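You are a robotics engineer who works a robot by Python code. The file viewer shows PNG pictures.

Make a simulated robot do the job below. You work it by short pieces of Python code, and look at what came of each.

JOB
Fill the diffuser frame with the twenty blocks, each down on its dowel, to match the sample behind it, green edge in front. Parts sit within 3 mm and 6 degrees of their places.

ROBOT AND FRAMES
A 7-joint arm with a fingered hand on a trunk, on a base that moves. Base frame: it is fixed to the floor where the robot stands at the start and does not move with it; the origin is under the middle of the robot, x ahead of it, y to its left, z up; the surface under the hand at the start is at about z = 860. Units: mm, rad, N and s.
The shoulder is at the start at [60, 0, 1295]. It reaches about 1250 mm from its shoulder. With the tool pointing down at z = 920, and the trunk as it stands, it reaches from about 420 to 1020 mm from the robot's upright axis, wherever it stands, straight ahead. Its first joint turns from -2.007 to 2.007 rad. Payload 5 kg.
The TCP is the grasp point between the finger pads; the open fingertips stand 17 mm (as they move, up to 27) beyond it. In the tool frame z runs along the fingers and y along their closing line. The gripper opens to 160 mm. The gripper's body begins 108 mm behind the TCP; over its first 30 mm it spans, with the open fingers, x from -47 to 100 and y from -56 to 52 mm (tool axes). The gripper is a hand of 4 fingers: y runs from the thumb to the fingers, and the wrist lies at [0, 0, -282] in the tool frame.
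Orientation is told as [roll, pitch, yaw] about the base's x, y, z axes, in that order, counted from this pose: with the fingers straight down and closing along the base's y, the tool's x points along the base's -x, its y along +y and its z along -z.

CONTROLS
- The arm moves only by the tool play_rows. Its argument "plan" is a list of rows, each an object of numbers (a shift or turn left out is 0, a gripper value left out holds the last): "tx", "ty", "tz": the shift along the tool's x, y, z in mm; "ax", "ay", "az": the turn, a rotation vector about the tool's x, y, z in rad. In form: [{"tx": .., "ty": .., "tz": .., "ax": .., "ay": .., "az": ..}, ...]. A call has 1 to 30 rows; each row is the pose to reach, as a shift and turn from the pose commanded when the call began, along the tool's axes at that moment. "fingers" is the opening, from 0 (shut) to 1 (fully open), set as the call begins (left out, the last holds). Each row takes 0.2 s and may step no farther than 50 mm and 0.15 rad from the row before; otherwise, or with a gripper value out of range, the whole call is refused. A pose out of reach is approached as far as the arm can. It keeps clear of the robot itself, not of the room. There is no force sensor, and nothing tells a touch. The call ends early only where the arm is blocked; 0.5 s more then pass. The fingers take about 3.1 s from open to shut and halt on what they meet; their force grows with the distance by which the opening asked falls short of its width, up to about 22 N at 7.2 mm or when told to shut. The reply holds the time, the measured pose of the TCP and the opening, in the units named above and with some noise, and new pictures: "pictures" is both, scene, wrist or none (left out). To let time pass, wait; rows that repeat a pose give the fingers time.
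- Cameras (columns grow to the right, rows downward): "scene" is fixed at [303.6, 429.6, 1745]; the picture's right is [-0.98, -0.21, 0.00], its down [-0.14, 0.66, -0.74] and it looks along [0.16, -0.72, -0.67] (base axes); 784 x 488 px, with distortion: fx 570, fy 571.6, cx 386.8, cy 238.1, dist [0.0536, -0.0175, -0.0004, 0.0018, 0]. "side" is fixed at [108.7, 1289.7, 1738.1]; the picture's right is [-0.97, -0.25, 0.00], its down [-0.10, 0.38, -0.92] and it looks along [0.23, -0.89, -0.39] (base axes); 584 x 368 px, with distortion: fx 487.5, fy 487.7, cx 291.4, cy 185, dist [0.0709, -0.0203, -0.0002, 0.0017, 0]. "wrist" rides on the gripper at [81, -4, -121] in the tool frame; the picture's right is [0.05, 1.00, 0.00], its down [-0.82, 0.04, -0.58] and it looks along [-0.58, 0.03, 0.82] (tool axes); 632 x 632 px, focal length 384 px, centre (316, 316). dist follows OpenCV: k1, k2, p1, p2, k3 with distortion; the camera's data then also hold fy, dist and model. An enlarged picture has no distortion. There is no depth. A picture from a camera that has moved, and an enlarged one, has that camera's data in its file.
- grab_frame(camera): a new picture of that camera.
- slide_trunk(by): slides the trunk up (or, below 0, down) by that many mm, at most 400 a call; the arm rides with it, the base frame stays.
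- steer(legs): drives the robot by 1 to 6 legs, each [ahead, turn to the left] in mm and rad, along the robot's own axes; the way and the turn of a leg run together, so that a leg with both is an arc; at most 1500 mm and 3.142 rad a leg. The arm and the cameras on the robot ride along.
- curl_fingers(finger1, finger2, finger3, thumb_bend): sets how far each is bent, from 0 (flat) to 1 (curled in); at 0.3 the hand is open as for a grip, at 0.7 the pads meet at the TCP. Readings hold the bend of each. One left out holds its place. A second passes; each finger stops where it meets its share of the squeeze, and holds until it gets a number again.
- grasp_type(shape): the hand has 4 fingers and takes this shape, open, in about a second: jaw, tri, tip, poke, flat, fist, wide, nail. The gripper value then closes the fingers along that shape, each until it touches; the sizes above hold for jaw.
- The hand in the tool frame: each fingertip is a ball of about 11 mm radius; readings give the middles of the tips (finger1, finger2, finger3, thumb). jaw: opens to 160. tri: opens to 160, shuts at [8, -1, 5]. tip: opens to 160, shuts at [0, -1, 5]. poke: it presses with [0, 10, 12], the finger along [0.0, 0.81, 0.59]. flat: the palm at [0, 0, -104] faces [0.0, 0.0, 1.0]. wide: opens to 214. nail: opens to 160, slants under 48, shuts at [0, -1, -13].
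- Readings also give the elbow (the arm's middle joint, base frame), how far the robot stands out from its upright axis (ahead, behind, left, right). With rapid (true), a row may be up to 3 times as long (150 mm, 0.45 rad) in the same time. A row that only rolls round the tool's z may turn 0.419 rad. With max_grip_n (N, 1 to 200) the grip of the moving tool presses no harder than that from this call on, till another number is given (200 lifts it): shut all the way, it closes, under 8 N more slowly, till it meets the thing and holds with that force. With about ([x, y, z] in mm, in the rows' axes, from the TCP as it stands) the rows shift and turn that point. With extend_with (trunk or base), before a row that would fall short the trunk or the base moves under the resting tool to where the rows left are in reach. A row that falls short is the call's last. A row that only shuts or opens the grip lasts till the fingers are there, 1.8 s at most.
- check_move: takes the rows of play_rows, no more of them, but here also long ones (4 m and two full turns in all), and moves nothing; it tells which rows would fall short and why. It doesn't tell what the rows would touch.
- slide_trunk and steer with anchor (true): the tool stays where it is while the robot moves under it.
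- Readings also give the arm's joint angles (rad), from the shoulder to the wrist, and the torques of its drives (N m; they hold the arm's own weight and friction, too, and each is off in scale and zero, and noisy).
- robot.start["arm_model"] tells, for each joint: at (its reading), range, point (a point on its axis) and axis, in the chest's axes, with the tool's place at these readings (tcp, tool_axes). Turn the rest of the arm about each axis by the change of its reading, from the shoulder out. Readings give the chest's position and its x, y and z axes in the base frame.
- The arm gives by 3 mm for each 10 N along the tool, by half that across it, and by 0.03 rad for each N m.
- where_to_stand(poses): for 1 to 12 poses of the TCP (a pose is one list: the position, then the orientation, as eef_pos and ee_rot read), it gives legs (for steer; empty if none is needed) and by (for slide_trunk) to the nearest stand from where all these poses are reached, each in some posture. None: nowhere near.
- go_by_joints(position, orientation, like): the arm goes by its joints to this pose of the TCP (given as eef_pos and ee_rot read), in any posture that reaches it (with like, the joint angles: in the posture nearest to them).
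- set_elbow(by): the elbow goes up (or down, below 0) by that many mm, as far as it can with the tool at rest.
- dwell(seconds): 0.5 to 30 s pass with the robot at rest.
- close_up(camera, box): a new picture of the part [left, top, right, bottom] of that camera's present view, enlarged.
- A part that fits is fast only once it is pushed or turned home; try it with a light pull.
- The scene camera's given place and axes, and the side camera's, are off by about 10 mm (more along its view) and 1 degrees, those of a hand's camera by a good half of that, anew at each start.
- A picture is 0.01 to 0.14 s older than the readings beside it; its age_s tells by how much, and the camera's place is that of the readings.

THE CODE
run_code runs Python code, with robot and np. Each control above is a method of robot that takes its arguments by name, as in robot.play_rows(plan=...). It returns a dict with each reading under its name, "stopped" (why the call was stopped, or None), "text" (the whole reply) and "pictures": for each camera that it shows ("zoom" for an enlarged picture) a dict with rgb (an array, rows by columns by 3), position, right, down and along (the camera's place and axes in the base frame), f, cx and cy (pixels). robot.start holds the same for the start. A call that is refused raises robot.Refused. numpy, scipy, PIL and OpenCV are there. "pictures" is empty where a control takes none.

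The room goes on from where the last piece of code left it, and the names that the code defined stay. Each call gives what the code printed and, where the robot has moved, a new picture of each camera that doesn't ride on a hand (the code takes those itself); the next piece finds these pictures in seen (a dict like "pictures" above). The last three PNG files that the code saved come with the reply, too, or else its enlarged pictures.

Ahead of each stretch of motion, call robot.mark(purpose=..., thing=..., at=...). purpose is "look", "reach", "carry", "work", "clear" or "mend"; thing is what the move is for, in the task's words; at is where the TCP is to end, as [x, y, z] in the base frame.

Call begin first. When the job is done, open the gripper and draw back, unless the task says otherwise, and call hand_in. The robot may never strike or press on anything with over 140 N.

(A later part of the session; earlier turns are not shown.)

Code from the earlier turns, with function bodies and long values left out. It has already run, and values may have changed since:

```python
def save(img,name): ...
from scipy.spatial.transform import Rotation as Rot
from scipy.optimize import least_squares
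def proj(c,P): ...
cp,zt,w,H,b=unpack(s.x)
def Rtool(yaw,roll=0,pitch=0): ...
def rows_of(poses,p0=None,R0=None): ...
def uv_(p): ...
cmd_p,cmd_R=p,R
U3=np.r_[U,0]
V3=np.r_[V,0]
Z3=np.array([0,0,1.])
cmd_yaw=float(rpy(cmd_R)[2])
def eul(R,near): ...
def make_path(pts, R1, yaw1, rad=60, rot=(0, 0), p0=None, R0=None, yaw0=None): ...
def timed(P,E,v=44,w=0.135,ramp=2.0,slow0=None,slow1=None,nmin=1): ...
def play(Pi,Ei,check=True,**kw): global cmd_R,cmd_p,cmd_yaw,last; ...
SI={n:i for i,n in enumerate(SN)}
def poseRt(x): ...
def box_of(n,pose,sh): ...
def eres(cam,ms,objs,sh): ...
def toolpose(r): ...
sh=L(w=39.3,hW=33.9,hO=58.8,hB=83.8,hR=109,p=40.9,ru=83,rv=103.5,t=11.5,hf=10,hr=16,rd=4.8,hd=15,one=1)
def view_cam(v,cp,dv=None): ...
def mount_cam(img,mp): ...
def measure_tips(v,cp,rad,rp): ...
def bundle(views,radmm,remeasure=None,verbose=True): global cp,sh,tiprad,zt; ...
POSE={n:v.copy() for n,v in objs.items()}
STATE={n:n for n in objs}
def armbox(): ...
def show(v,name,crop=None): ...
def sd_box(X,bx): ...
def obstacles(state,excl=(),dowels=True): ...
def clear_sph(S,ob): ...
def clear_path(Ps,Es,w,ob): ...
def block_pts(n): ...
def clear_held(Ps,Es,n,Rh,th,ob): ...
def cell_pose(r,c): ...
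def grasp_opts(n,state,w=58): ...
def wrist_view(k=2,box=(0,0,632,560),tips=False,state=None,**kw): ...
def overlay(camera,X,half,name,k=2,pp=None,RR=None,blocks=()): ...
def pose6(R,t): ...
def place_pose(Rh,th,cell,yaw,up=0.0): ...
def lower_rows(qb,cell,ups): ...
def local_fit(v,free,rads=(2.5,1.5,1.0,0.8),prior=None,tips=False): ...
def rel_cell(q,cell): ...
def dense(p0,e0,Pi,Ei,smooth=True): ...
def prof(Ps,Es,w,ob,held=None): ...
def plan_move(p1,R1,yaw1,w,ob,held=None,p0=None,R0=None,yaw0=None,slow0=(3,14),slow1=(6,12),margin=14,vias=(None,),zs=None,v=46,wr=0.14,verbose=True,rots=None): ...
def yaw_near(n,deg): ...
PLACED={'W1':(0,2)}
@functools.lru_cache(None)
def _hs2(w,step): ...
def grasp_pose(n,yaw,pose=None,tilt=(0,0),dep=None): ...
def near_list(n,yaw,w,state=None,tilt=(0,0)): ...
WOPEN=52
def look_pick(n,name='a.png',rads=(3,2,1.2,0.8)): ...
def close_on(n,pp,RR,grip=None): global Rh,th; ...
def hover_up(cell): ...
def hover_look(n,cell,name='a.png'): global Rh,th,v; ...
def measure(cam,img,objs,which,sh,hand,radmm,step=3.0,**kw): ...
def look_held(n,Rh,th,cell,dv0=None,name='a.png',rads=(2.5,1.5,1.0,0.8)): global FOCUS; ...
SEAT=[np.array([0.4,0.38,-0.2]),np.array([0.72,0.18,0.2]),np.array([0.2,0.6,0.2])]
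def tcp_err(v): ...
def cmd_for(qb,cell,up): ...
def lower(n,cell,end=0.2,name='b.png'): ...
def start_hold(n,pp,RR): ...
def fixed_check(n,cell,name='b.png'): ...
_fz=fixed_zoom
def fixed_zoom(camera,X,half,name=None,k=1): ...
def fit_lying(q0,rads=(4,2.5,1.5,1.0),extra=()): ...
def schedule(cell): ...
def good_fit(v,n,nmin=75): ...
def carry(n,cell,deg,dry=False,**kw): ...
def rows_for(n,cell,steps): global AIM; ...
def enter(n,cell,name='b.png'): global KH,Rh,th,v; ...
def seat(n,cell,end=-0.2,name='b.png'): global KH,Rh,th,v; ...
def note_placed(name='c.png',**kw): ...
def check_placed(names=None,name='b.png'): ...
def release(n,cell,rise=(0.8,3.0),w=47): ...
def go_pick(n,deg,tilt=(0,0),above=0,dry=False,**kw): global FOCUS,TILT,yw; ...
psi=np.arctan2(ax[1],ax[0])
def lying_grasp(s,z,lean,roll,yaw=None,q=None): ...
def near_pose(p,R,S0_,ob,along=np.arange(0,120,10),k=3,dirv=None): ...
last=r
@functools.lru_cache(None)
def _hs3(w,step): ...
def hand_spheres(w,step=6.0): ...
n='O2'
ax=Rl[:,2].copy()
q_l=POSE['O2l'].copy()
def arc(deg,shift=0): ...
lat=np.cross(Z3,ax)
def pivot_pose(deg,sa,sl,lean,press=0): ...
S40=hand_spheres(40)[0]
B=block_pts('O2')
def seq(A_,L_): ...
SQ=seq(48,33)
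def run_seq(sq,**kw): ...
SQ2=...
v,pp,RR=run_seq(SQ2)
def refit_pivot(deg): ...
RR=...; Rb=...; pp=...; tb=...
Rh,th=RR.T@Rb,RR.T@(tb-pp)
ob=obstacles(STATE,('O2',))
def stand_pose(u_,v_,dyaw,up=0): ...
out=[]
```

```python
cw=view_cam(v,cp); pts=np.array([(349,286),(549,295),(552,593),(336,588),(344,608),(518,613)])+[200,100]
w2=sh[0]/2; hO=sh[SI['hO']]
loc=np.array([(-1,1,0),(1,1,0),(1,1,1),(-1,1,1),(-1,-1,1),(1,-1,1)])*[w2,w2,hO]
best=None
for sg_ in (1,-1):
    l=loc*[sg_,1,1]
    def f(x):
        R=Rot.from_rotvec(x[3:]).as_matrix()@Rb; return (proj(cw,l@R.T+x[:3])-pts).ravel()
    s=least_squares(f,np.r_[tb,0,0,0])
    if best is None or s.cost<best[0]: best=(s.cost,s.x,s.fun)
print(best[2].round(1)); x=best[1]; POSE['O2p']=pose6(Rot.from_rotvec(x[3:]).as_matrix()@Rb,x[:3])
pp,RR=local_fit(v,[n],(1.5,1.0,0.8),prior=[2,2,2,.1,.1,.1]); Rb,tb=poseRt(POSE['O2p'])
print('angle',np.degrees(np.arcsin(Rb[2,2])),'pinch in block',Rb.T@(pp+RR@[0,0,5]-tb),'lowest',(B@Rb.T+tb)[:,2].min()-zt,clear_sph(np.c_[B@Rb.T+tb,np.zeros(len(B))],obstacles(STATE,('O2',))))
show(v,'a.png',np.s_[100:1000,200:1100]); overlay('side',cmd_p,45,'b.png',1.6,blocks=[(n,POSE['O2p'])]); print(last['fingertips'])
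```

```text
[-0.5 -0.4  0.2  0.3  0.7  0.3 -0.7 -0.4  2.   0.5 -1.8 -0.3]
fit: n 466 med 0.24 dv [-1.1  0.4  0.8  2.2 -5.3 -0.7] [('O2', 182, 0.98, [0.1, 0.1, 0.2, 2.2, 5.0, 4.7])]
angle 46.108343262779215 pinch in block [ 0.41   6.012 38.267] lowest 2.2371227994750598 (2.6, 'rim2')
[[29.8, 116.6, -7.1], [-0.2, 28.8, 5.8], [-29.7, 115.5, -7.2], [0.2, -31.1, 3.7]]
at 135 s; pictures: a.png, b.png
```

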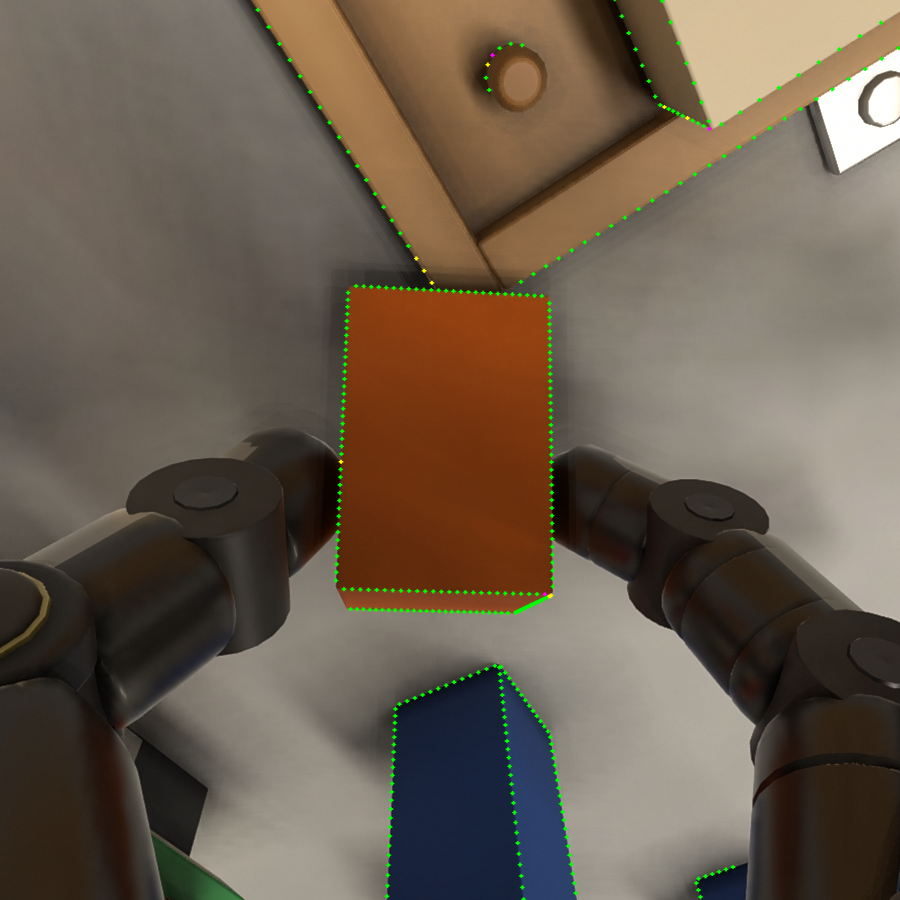

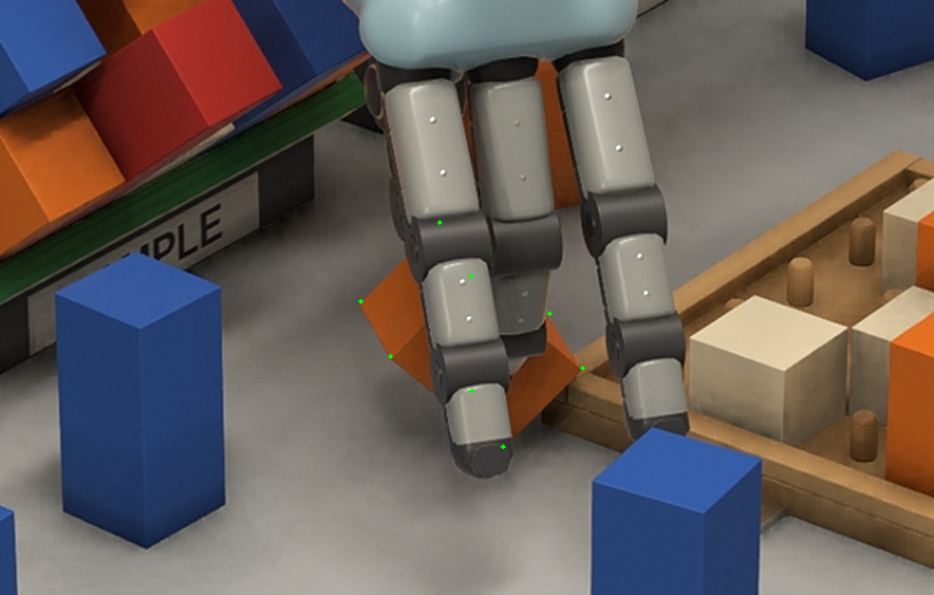

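```python
Rh,th=RR.T@Rb,RR.T@(tb-pp); out=[]; obn=obstacles(STATE,('O2',))
for u_ in (550,558,565,575):
  for v_ in (0,10,20,30,40):
    for dy in (0,-15,-30,-45,-54,-62):
        p,R,Rs=stand_pose(u_,v_,dy); a=near_pose(p,R,S40,ob,along=[0,10],dirv=Z3,k=1)[0]; tb_=u_*U3+v_*V3+zt*Z3
        bb=clear_sph(np.c_[B@Rs.T+tb_,np.zeros(len(B))],obn)
        Rv=Rtool(psi+np.radians(dy)); a2=near_pose(tb_+[0,0,56],Rv,hand_spheres(52)[0],ob,along=[0,30,60],k=1)[0]
        out.append((min(a[1][0],bb[0],a2[1][0]),u_,v_,dy,a,bb,a2))
for a in sorted(out,key=lambda a:-a[0])[:8]: print(a)
_,u_,v_,dy=max(out,key=lambda a:a[0])[:4]
p,R,Rs=stand_pose(u_,v_,dy,up=5)
via=cmd_p+ax*14+Z3*22; via2=p+Z3*22
P,E=make_path([via,via2,p],R,psi+np.radians(dy),rad=14,rot=(16,8)); Pi,Ei=timed(P,E,v=14,w=0.11,slow0=(3,5),slow1=(3,5))
print(len(Pi),prof(Pi,Ei,40,ob),prof(Pi,Ei,40,obn,held=(n,Rh,th)))
print(robot.check_move(plan=rows_of([(a,Rtool(e[2],e[0],e[1])) for a,e in zip(Pi,Ei)]))['text'])
```

```text
(17.7, 565, 20, -45, ('O1', (18.2, 0)), (33.5, 'B3'), ('B3', (17.7, 0)))
(16.2, 575, 30, -45, ('table', (19.5, 0)), (20.6, 'B3'), ('B3', (16.2, 0)))
(15.2, 565, 30, -45, ('B4', (15.2, 0)), (25.0, 'B3'), ('B3', (23.7, 0)))
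(14.1, 565, 30, -54, ('B4', (14.1, 0)), (25.6, 'B3'), ('B3', (15.7, 0)))
(13.9, 558, 20, -45, ('B4', (13.9, 0)), (36.2, 'rim2'), ('B3', (22.6, 0)))
(13.4, 575, 0, 0, ('table', (19.5, 0)), (29.5, 'rim2'), ('sample1', (13.4, 0)))
(12.4, 575, 20, -45, ('O1', (19.2, 0)), (30.4, 'B3'), ('B3', (12.4, 0)))
(11.8, 558, 30, -45, ('B4', (11.8, 0)), (29.7, 'B3'), ('B3', (27.8, 0)))
16 [(22.7, 'sample3'), (22.6, 'sample3'), (22.9, 'sample3'), (23.6, 'B4'), (21.7, 'B4'), (23.5, 'B4'), (26.4, 'B4'), (28.7, 'B4'), (30.6, 'B4'), (33.2, 'B4'), (33.8, 'B4'), (27.4, 'O1'), (21.0, 'O1'), (19.9, 'O1'), (19.0, 'O1'), (18.8, 'O1')] [(2.7, 'rim2'), (6.4, 'rim2'), (13.7, 'rim2'), (21.2, 'rim2'), (21.7, 'B4'), (23.5, 'B4'), (24.5, 'rim2'), (23.9, 'rim2'), (25.1, 'rim2'), (27.3, 'rim2'), (30.0, 'rim2'), (27.4, 'O1'), (21.0, 'O1'), (19.9, 'O1'), (19.0, 'O1'), (18.8, 'O1')]
every row is in reach
fingertips at the last pose, as now bent (base frame): [[516.0, -78.0, 894.0], [529.0, -169.0, 903.0], [559.0, -87.0, 935.0], [516.0, -228.0, 904.0]]
at 135 s; pictures: scene, side
```

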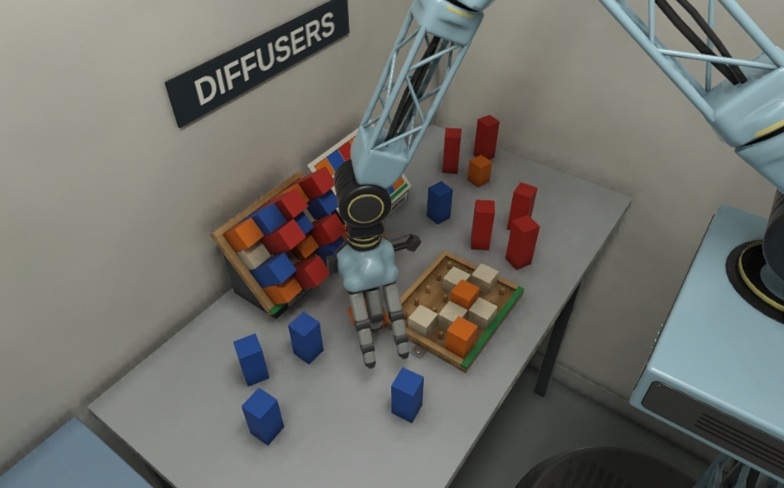

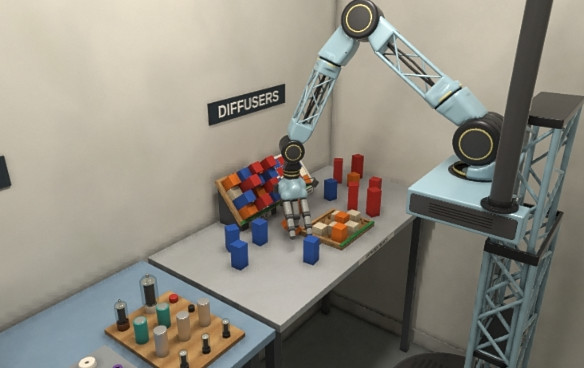

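```python
robot.mark(purpose='mend',thing='fallen orange block (stand it up)',at=[float(a) for a in Pi[-1]])
r=play(Pi,Ei,max_grip_n=10); print(r['fingertips'],r['joint angles'])
POSE['O2p']=pose6(cmd_R@Rh,cmd_p+cmd_R@th); v=wrist_view(); pp,RR=local_fit(v,[n],(3,2,1.2,0.8),prior=[2,2,2,.1,.1,.1]); Rb,tb=poseRt(POSE['O2p'])
print('axis',Rb[:,2],'pinch in block',Rb.T@(pp+RR@[0,0,5]-tb),'lowest',(B@Rb.T+tb)[:,2].min()-zt,good_fit(v,n))
show(v,'a.png',np.s_[100:1000,200:1100]); overlay('side',cmd_p+[0,0,20],55,'b.png',1.6,blocks=[(n,POSE['O2p'])])
```

```text
t 138.5 rows 16 cmd [ 519.8 -197.2  907. ] dp [-1.1  0.9 -0.7] da [2. 2. 4.] w 35.7 q7 -1.381 stopped None
[[30.1, 94.3, 4.1], [-0.3, 28.6, 6.5], [-30.5, 96.9, 4.2], [0.6, -30.4, 4.5]] [-0.545, 0.906, -0.124, 2.367, 0.15, -0.873, -1.381]
fit: n 362 med 0.18 dv [-0.2  0.2  0.3  1.3 -1.2  1.7] [('O2', 182, 0.94, [0.2, 0.1, 0.1, 2.3, 1.9, 6.6])]
axis [-0.002 -0.02   1.   ] pinch in block [ 0.312  6.207 38.261] lowest 5.013015473499877 True
at 138 s; pictures: scene, side, a.png, b.png
```

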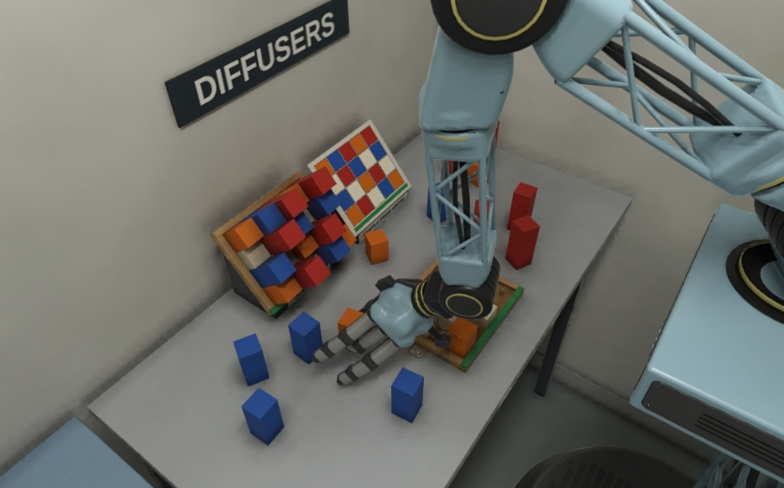

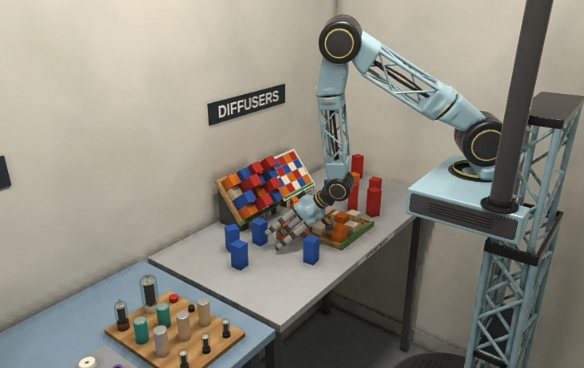

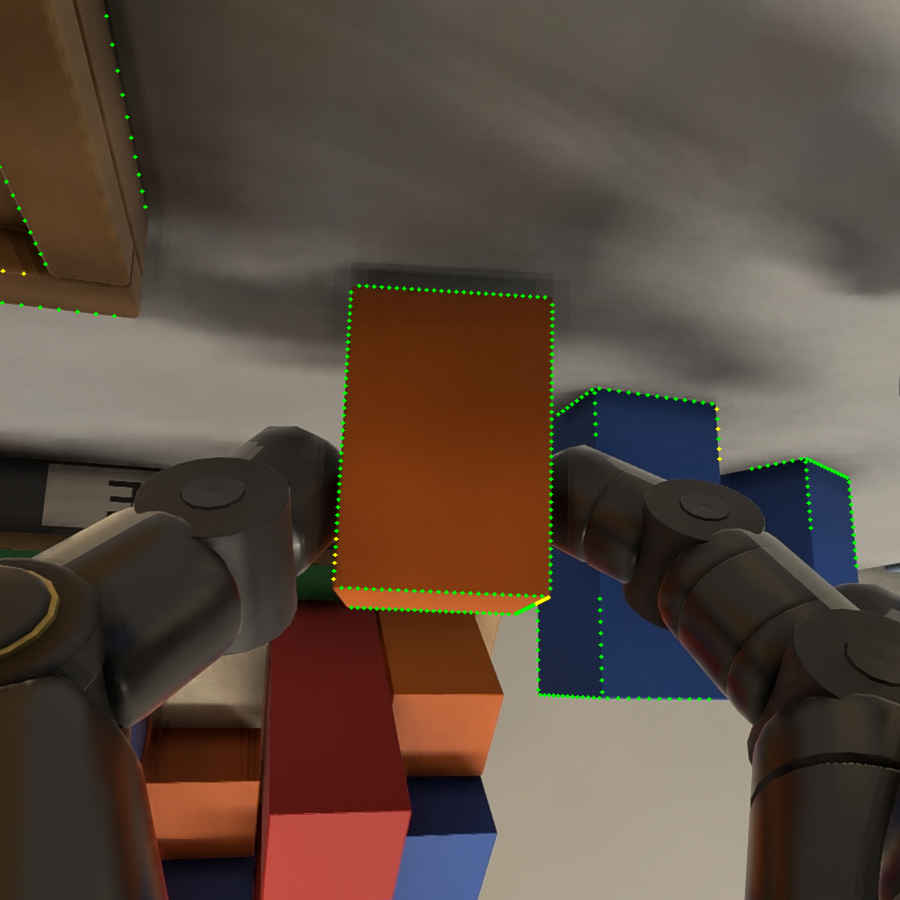

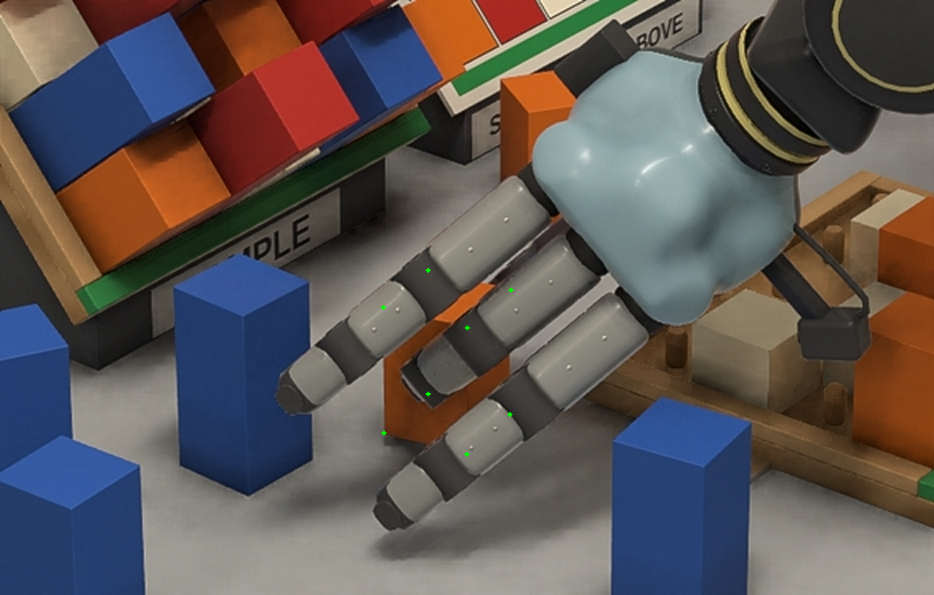

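```python
Rh,th=RR.T@Rb,RR.T@(tb-pp)
Rs=Rot.from_euler('z',np.arctan2(Rb[1,0],Rb[0,0])).as_matrix(); R=Rs@Rh.T; tb1=560*U3+20*V3+zt*Z3; p=tb1-R@th-tcp_err(v)*0.5
e=eul(R,cmd_yaw); e0=eul(cmd_R,cmd_yaw); Pi=np.array([cmd_p*0.4+p*0.6+[0,0,1.5],p+[0,0,1.5],p+[0,0,0.0]]); Ei=np.array([e0*.4+e*.6,e,e])
POSE['O2s']=np.r_[tb1,0,0,(np.arctan2(Rb[1,0],Rb[0,0])+np.pi/4)%(np.pi/2)-np.pi/4]
Sj=_hs2(170.,6.0)[0]; Sj=Sj[(Sj[:,1]>15)&(abs(Sj[:,0])>16)&(Sj[:,2]>-107)]; Sall=np.r_[hand_spheres(52)[0],Sj]
ob=obstacles(STATE,('O2',)); ob['table']=(np.eye(3),np.array([0,0,zt-500.]),np.array([3000,3000,500.]))
STATE['O2']='O2s'; yw=yaw_near('O2',-13); TILT=(0,0); pg,Rg=grasp_pose('O2',yw)
P,E=make_path([pg],Rg,yw,p0=p,R0=R); P2,E2=timed(P,E,w=0.13)
print([near_pose(a,Rtool(b_[2],b_[0],b_[1]),Sall,ob,along=[0],k=1)[0] for a,b_ in zip(np.r_[Pi,P2],np.r_[Ei,E2])])
print(prof(P2,E2,52,{'O2':box_of('O2',POSE['O2s'],sh)}))
robot.mark(purpose='mend',thing='fallen orange block (stand it up)',at=[float(a) for a in p])
play(Pi,Ei)
r=play(np.array([p]*2),np.array([e]*2),fingers=54/160,max_grip_n=200); print(r['fingertips'])
save(robot.grab_frame(camera='wrist')['pictures']['wrist']['rgb'],'a.png')
```

```text
[('table', (4.9, 0)), ('table', (2.1, 0)), ('table', (0.6, 0)), ('table', (2.2, 0)), ('table', (6.1, 0)), ('table', (11.2, 0)), ('table', (16.6, 0)), ('B3', (17.6, 0)), ('B3', (17.0, 0)), ('B3', (14.5, 0)), ('B3', (13.5, 0))]
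[(4.7, 'O2'), (4.8, 'O2'), (4.8, 'O2'), (4.8, 'O2'), (4.9, 'O2'), (4.9, 'O2'), (5.0, 'O2'), (5.0, 'O2')]
t 139.4 rows 3 cmd [ 514.9 -195.7  901.8] dp [0.2 0.9 0. ] da [ 2. -3.  1.] w 35.7 q7 -1.4 stopped None
t 141.0 rows 2 cmd [ 514.9 -195.7  901.8] dp [ 0.6  1.2 -0.5] da [ 4. -4.  2.] w 53.9 q7 -1.4 stopped None
[[30.6, 124.0, -13.7], [0.5, 38.4, 6.4], [-29.9, 122.9, -13.5], [0.5, -39.4, 4.0]]
at 141 s; pictures: scene, side, a.png
```

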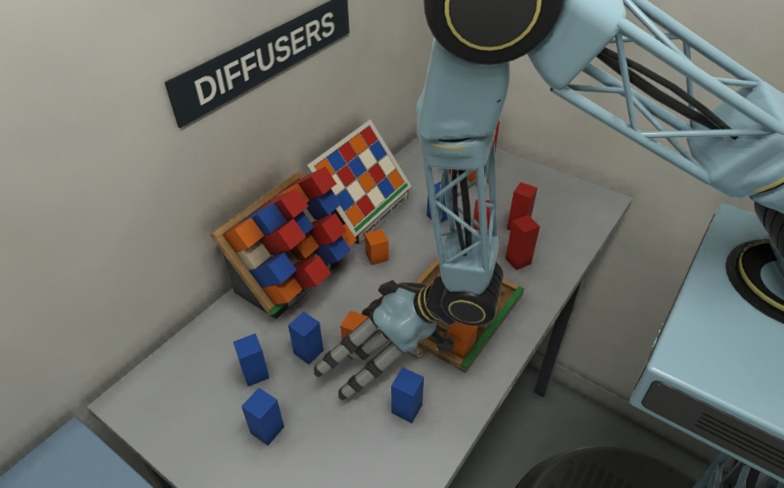

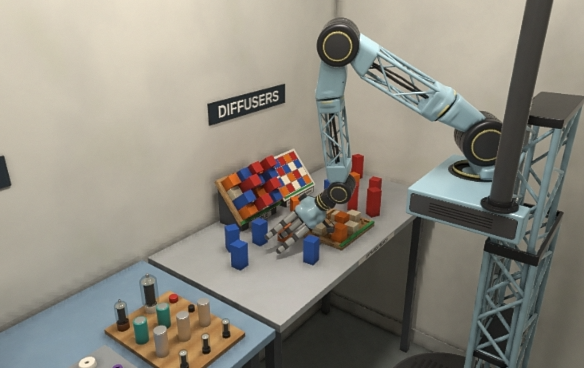

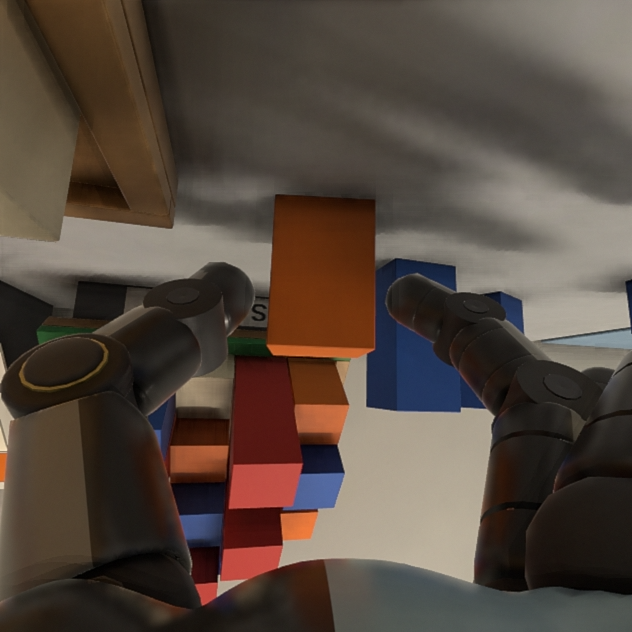

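```python
v=wrist_view(); local_fit(v,[n],(3,2,1.2,0.8),prior=[1.5,1.5,.01,1e-4,1e-4,.03]); print(POSE['O2s'])
yw=yaw_near('O2',-13); pg,Rg=grasp_pose('O2',yw); pg=pg-0.3
P,E=make_path([pg],Rg,yw); P2,E2=timed(P,E,w=0.13)
robot.mark(purpose='mend',thing='orange block (grip it anew)',at=[float(a) for a in pg])
play(P2,E2); v,pp,RR=look_pick(n); print(last['fingertips'],last['joint angles'])
```

```text
fit: n 353 med 0.26 dv [-0.5 -0.3 -0.3  4.7 -2.2  0.3] [('O2', 182, 0.82, [0.1, 0.1, 0.0, 0.1, 0.1, 5.8])]
[ 524.266 -197.54   860.177    0.      -0.      -0.208]
t 143.0 rows 8 cmd [ 524.  -197.5  916.1] dp [ 0.8 -0.6  0.9] da [-1.  0.  2.] w 54.3 q7 -1.44 stopped None
fit: n 435 med 0.25 dv [ 0.2  0.1  0.9 -1.5 -1.6  0.8] [('O2', 208, 1.0, [0.1, 0.1, 0.0, 0.1, 0.1, 2.3])]
O2 moved [ 0.15 -0.12] 0.12 top in tool [ 0.15 -0.   -2.43] yaw err 0.08
[[30.5, 124.9, -15.7], [0.5, 38.4, 6.4], [-30.1, 124.9, -15.6], [0.5, -39.4, 4.0]] [-0.372, 0.806, -0.028, 1.955, 0.052, 0.38, -1.44]
at 143 s; pictures: scene, side, a.png
```

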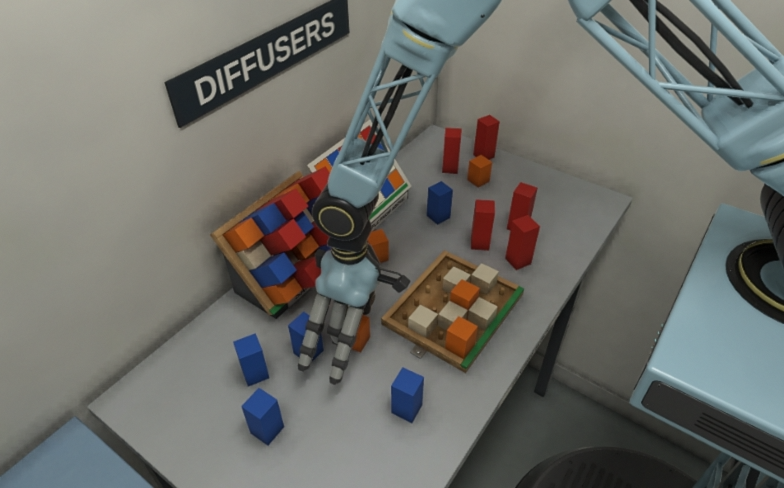

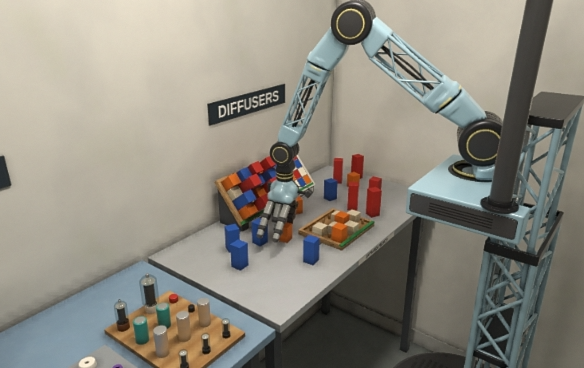

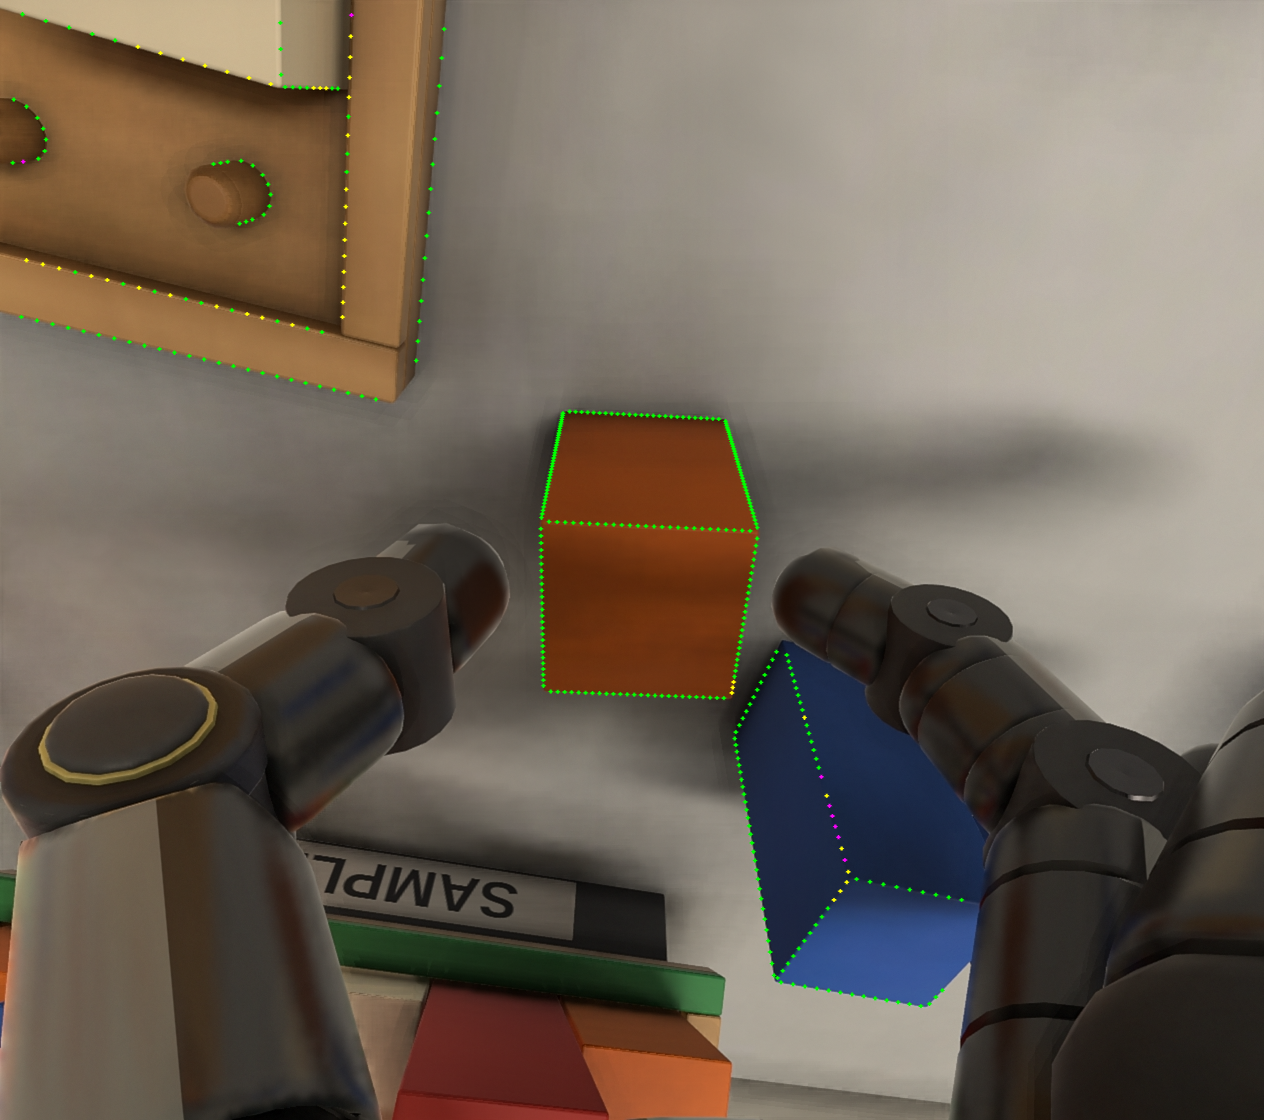

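```python
_measure2=measure; REF=None
def measure(cam,img,objs,which,sh,hand,radmm,step=3.0,**kw):
    out=_measure2(cam,img,objs,which,sh,hand,radmm,step=step,**kw)
    if REF is None: return out
    res=[]
    for m in out:   # later views of the held block are measured against its first view
        if m[0]==REF[0]:
            b_=np.array([REF[1].get(np.round(a,4).tobytes(),np.nan) for a in m[1]]); ok=np.isfinite(b_)
            if ok.sum()<6: continue
            m=(m[0],m[1][ok],(m[2]+m[3]*np.nan_to_num(b_)[:,None])[ok],m[3][ok],m[4][ok])
        res.append(m)
    return res
def make_ref(v,n):
    m=[a for a in v['ms'] if a[0]==n][0]; r=eres(view_cam(v,cp),[m],{n:POSE[v['state'][n]]},sh)
    return (n,{np.round(a,4).tobytes():x for a,x in zip(m[1],r) if abs(x)<2.5})
_look_held=look_held; HREF=None
def look_held(n,Rh,th,cell,dv0=None,name='a.png',rads=(2.5,1.5,1.0,0.8)):
    global REF,HREF
    REF=HREF if dv0 is not None else None
    try: out=_look_held(n,Rh,th,cell,dv0,name,rads)
    finally: REF=None
    if dv0 is None: HREF=make_ref(out[0],n)
    return out
close_on(n,pp,RR,grip=0.205); cell=(3,0); carry(n,cell,-22); hover_look(n,cell); fixed_check(n,cell);
```

```text
t 144.1 rows 3 cmd [ 523.9 -197.2  915.5] dp [ 1.9  1.9 -0. ] da [-3. -3.  1.] w 36.5 q7 -1.438 stopped None
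[[30.9, 119.8, -9.7], [-0.3, 27.1, 6.3], [-30.0, 118.9, -10.9], [-0.7, -31.2, 4.0]]
schedule [(34, [1.6, 0.0], 2.6, ['W2'])]
hand clearance at the seat (17.1, 'W2', 0)
plan rows 10 zc 995 (90, 90) None 0.0 ends 23.5 8.3 mid (36.4, 'W2')
t 146.5 rows 10 cmd [ 445.5 -265.7  970.4] dp [0.2 0.1 0.5] da [-0. -0.  3.] w 35.4 q7 -1.464 stopped None
[[30.0, 93.4, 3.2], [0.2, 28.1, 5.1], [-30.5, 94.0, 4.5], [-0.7, -31.2, 4.0]]
fit: n 751 med 0.4 dv [-0.8  0.8  0.4 -1.4 -2.3  2.1] [('O2', 196, 0.95, [0.1, 0.1, 0.1, 1.8, 1.5, 2.3])]
O2 rel cell (3, 0) [ 1.34 -2.04 43.6 ] [-0.5   0.22  0.07] | in hand [-0.27 -1.66 55.13] moved [-0.27 -1.85 -1.07] [0.47 0.37 0.06]
 fixed cams: [ 1.52 -1.59 43.46] [-0.3   0.08 -0.04] n 363 inl 0.91
at 147 s; pictures: scene, side, a.png, b.png
```

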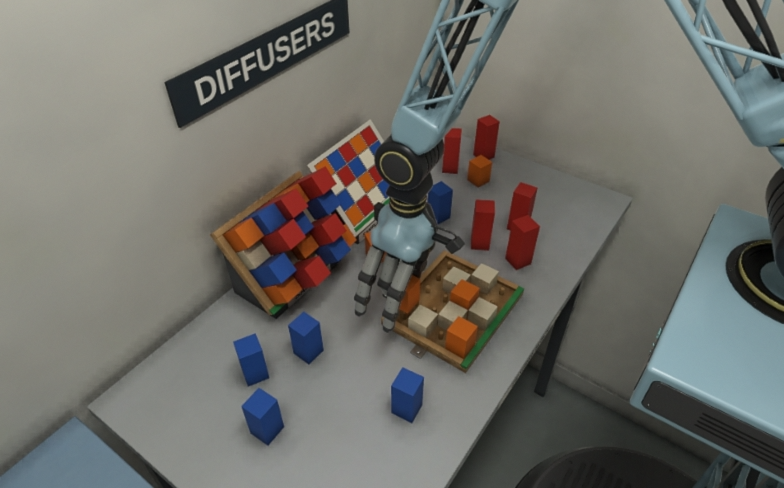

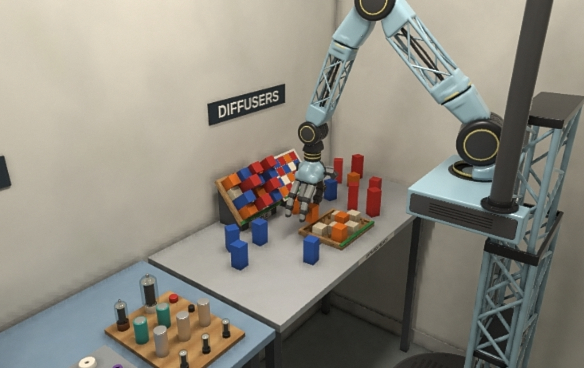

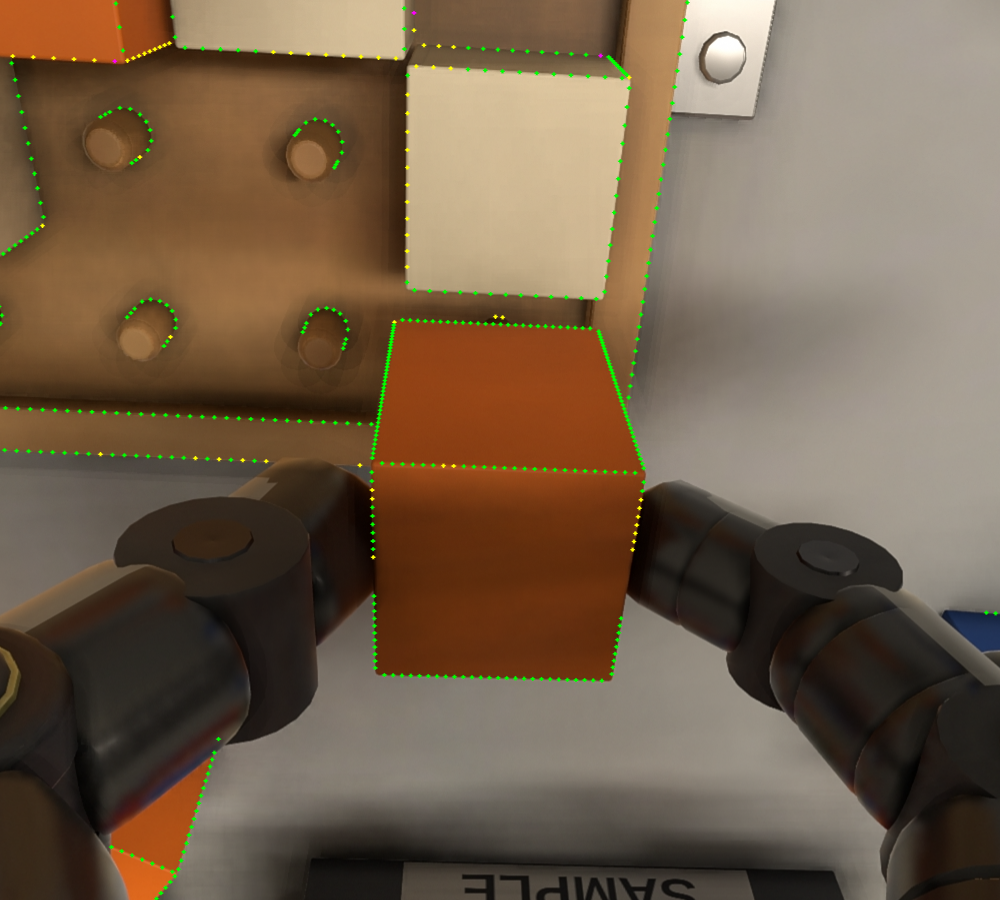

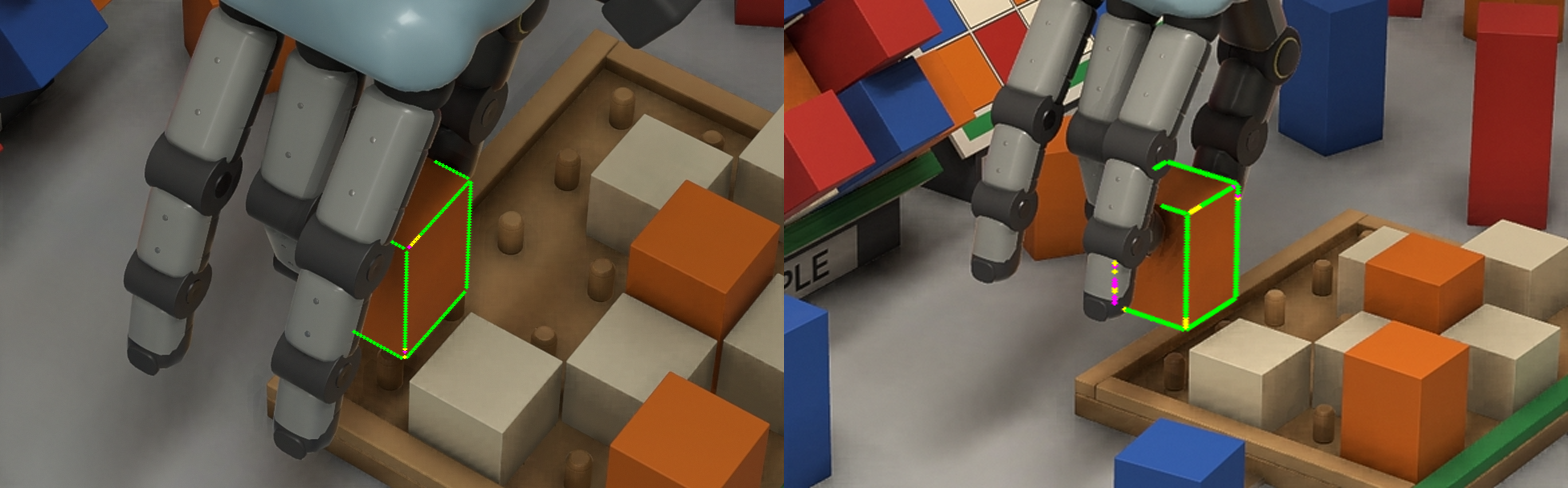

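```python
enter(n,cell,'a.png'); seat(n,cell,name='b.png'); fixed_check(n,cell,'c.png');
```

```text
t 147.8 rows 4 cmd [ 445.5 -264.2  956.4] dp [-0.5  1.  -0.7] da [ 4. -0.  4.] w 35.4 q7 -1.475 stopped None
fit: n 646 med 0.35 dv [-0.2  0.2  0.   2.2 -1.2  2.2] [('O2', 170, 0.95, [0.2, 0.1, 0.1, 1.7, 2.3, 2.1])]
O2 rel cell (3, 0) [ 1.12  0.28 29.27] [0.19 0.14 0.11] | in hand [-0.17 -1.64 55.07] moved [ 0.11  0.02 -0.05] [-0.03  0.08 -0.04]
tcp err [0.03 0.63 0.04]
t 149.5 rows 7 cmd [ 444.1 -263.7  926.8] dp [1.1 1.1 0.4] da [-2.  1.  3.] w 35.3 q7 -1.466 stopped None
fit: n 503 med 0.35 dv [-0.4  1.1  1.  -1.7 -2.1  3.6] [('O2', 126, 0.97, [0.2, 0.2, 0.2, 4.2, 3.0, 2.6])]
O2 rel cell (3, 0) [-0.41  0.08  0.81] [-0.05 -0.02  0.17] | in hand [ 0.09 -1.57 54.9 ] moved [ 0.26  0.08 -0.18] [-0.07  0.12 -0.02]
tcp err before [0.03 0.63 0.04] seat [-0.01  0.73  0.98]
 fixed cams: [-1.95 -0.49  0.23] [-1.04  2.15  0.28] n 200 inl 0.83
at 150 s; pictures: scene, side, a.png, b.png, c.png
```

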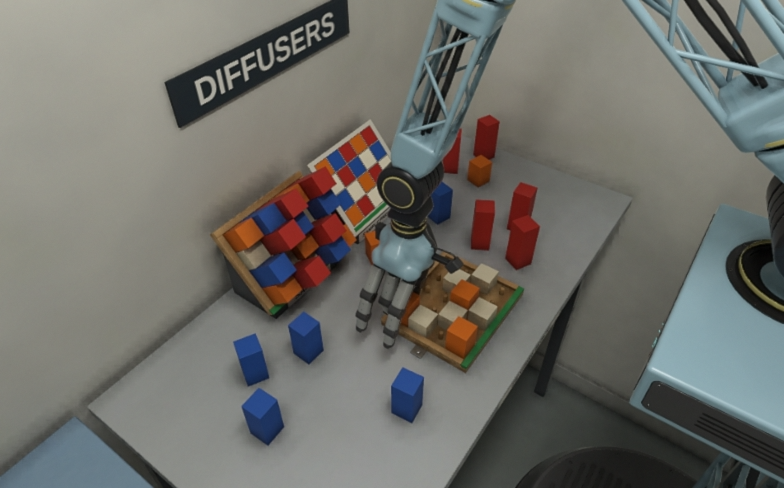

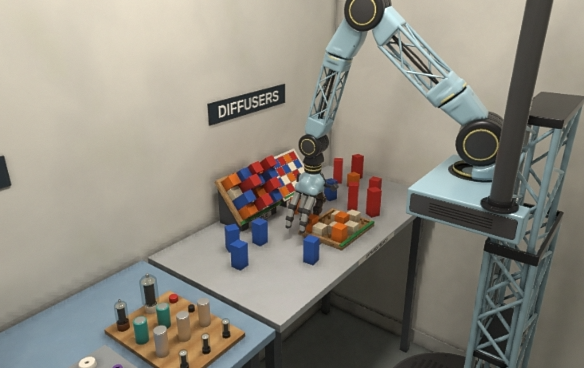

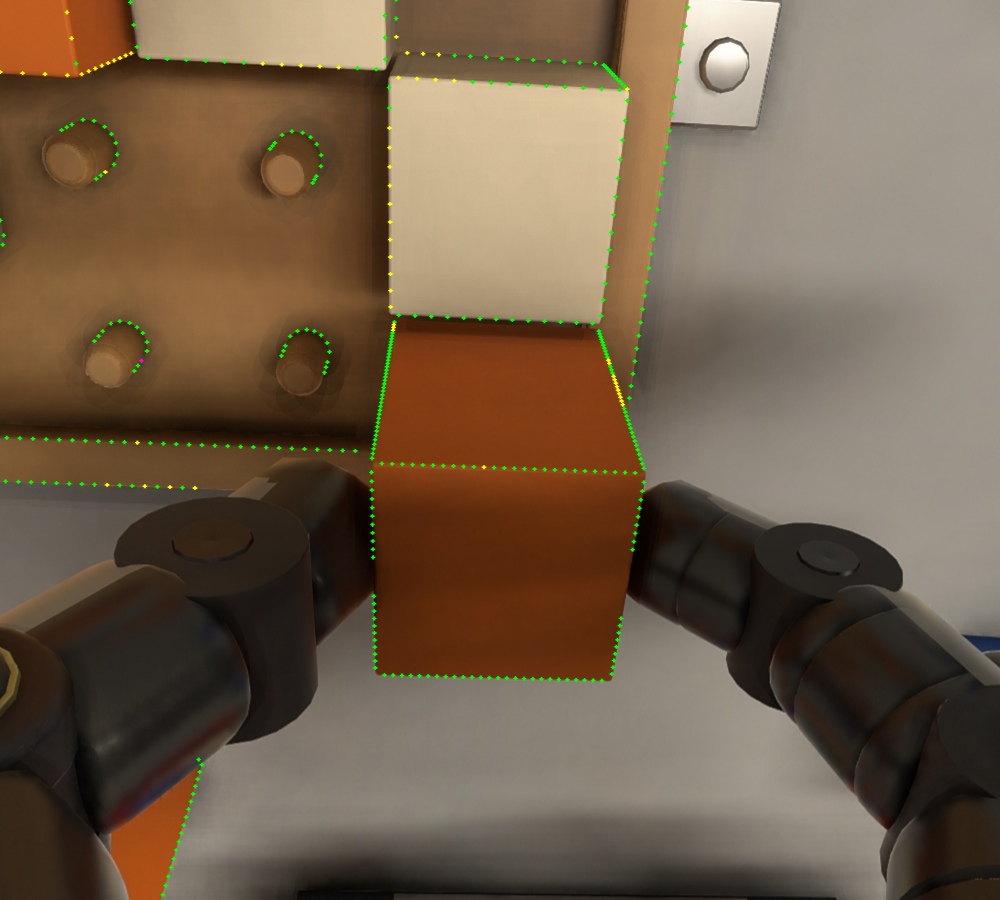

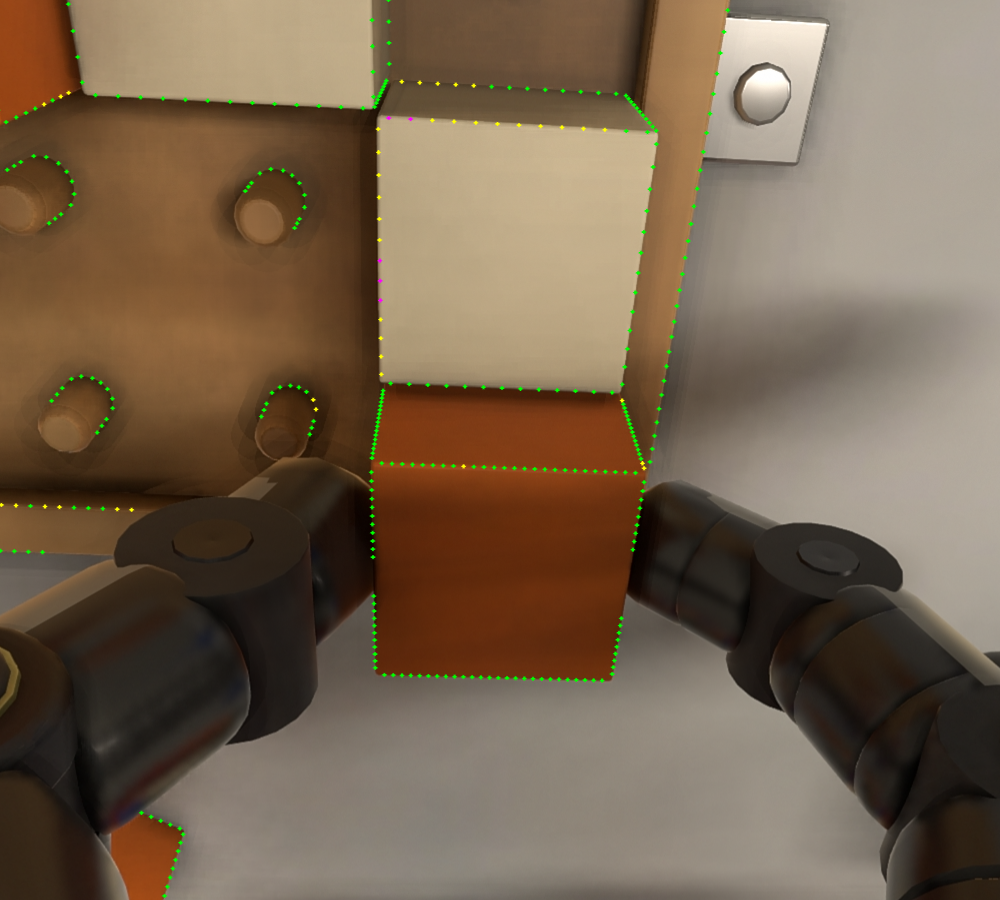

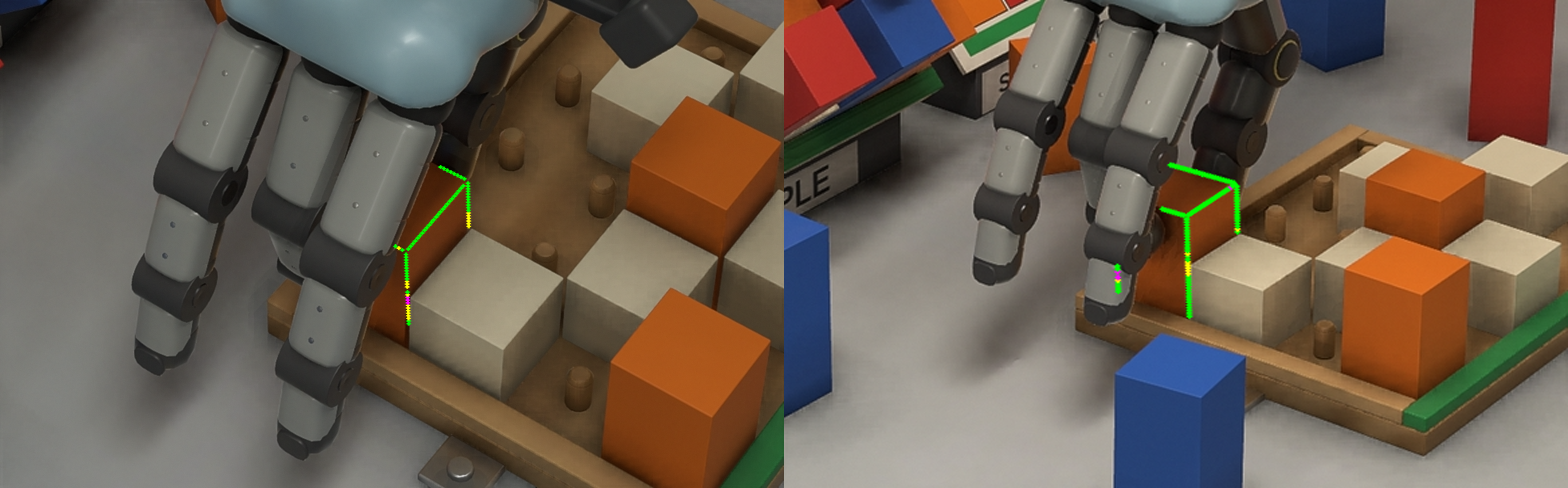

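```python
SEAT[-1][2]=0.3
POSE[n+'f']=cell_pose(*cell); STATE[n]=n+'f'; PLACED[n]=cell; SHAPE='jaw'
for w_ in (70,100,130,160): print(w_,clear_path([cmd_p-[0,0,3]],[eul(cmd_R,cmd_yaw)],w_,obstacles(STATE,(n,))))
robot.mark(purpose='clear',thing='orange block',at=[float(a) for a in cmd_p])
r=robot.grasp_type(shape='jaw'); last=r; print(r['width'],r['fingertips'])
note_placed()
n='O5'; FOCUS=n; yw=yaw_near(n,-40); TILT=(0,0); p,R=grasp_pose(n,yw); p=p-0.3; ob=obstacles(STATE)
Pi,Ei=plan_move(p,R,yw,WOPEN,ob,slow0=(2,18),margin=18)
print([prof([a],[e],max(52,160-45*0.2*max(i-1,0)),ob)[0] for i,(a,e) in enumerate(zip(Pi,Ei))])
```

```text
70 (16.8, 'W2', 0)
100 (20.5, 'dowel32', 0)
130 (17.3, 'dowel32', 0)
160 (13.4, 'W5', 0)
159.5 [[29.8, 91.3, 6.3], [0.7, 85.3, 8.4], [-29.5, 89.5, 6.0], [-0.5, -87.4, 6.5]]
 placed W1 (0, 2) [-0.02  0.26  0.09] yaw 0.19 n 230 inl 0.98
 placed W3 (1, 1) [0.25 0.25 0.13] yaw 0.38 n 153 inl 0.93
 placed W4 (1, 4) [-0.09 -0.29 -0.02] yaw 0.05 n 254 inl 0.97
 placed W5 (2, 3) [ 0.26 -0.63 -0.04] yaw -0.05 n 96 inl 0.98
 placed W2 (2, 0) [-0.25 -0.22  0.06] yaw 0.28 n 268 inl 0.99
 placed O1 (0, 0) [-0.15 -0.45  0.05] yaw 0.22 n 306 inl 1.0
 placed O4 (1, 2) [ 0.37  0.02 -0.09] yaw 0.48 n 217 inl 1.0
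 placed O2 (3, 0) [-0.25 -0.01  0.28] yaw 0.98 n 149 inl 0.87
plan rows 17 zc 988 (90, 90) None 0.0 ends 4.8 4.6 mid (22.4, 'R3')
[(17.7, 'W5'), (31.1, 'W5'), (53.5, 'O2'), (38.1, 'O2'), (38.9, 'O2'), (29.3, 'R3'), (17.3, 'R3'), (23.2, 'R3'), (46.2, 'R3'), (24.3, 'B5'), (24.5, 'B5'), (49.8, 'B5'), (39.7, 'R1'), (17.5, 'O5'), (4.9, 'O5'), (4.6, 'O5'), (4.6, 'O5')]
at 150 s; pictures: scene, side, c.png
```

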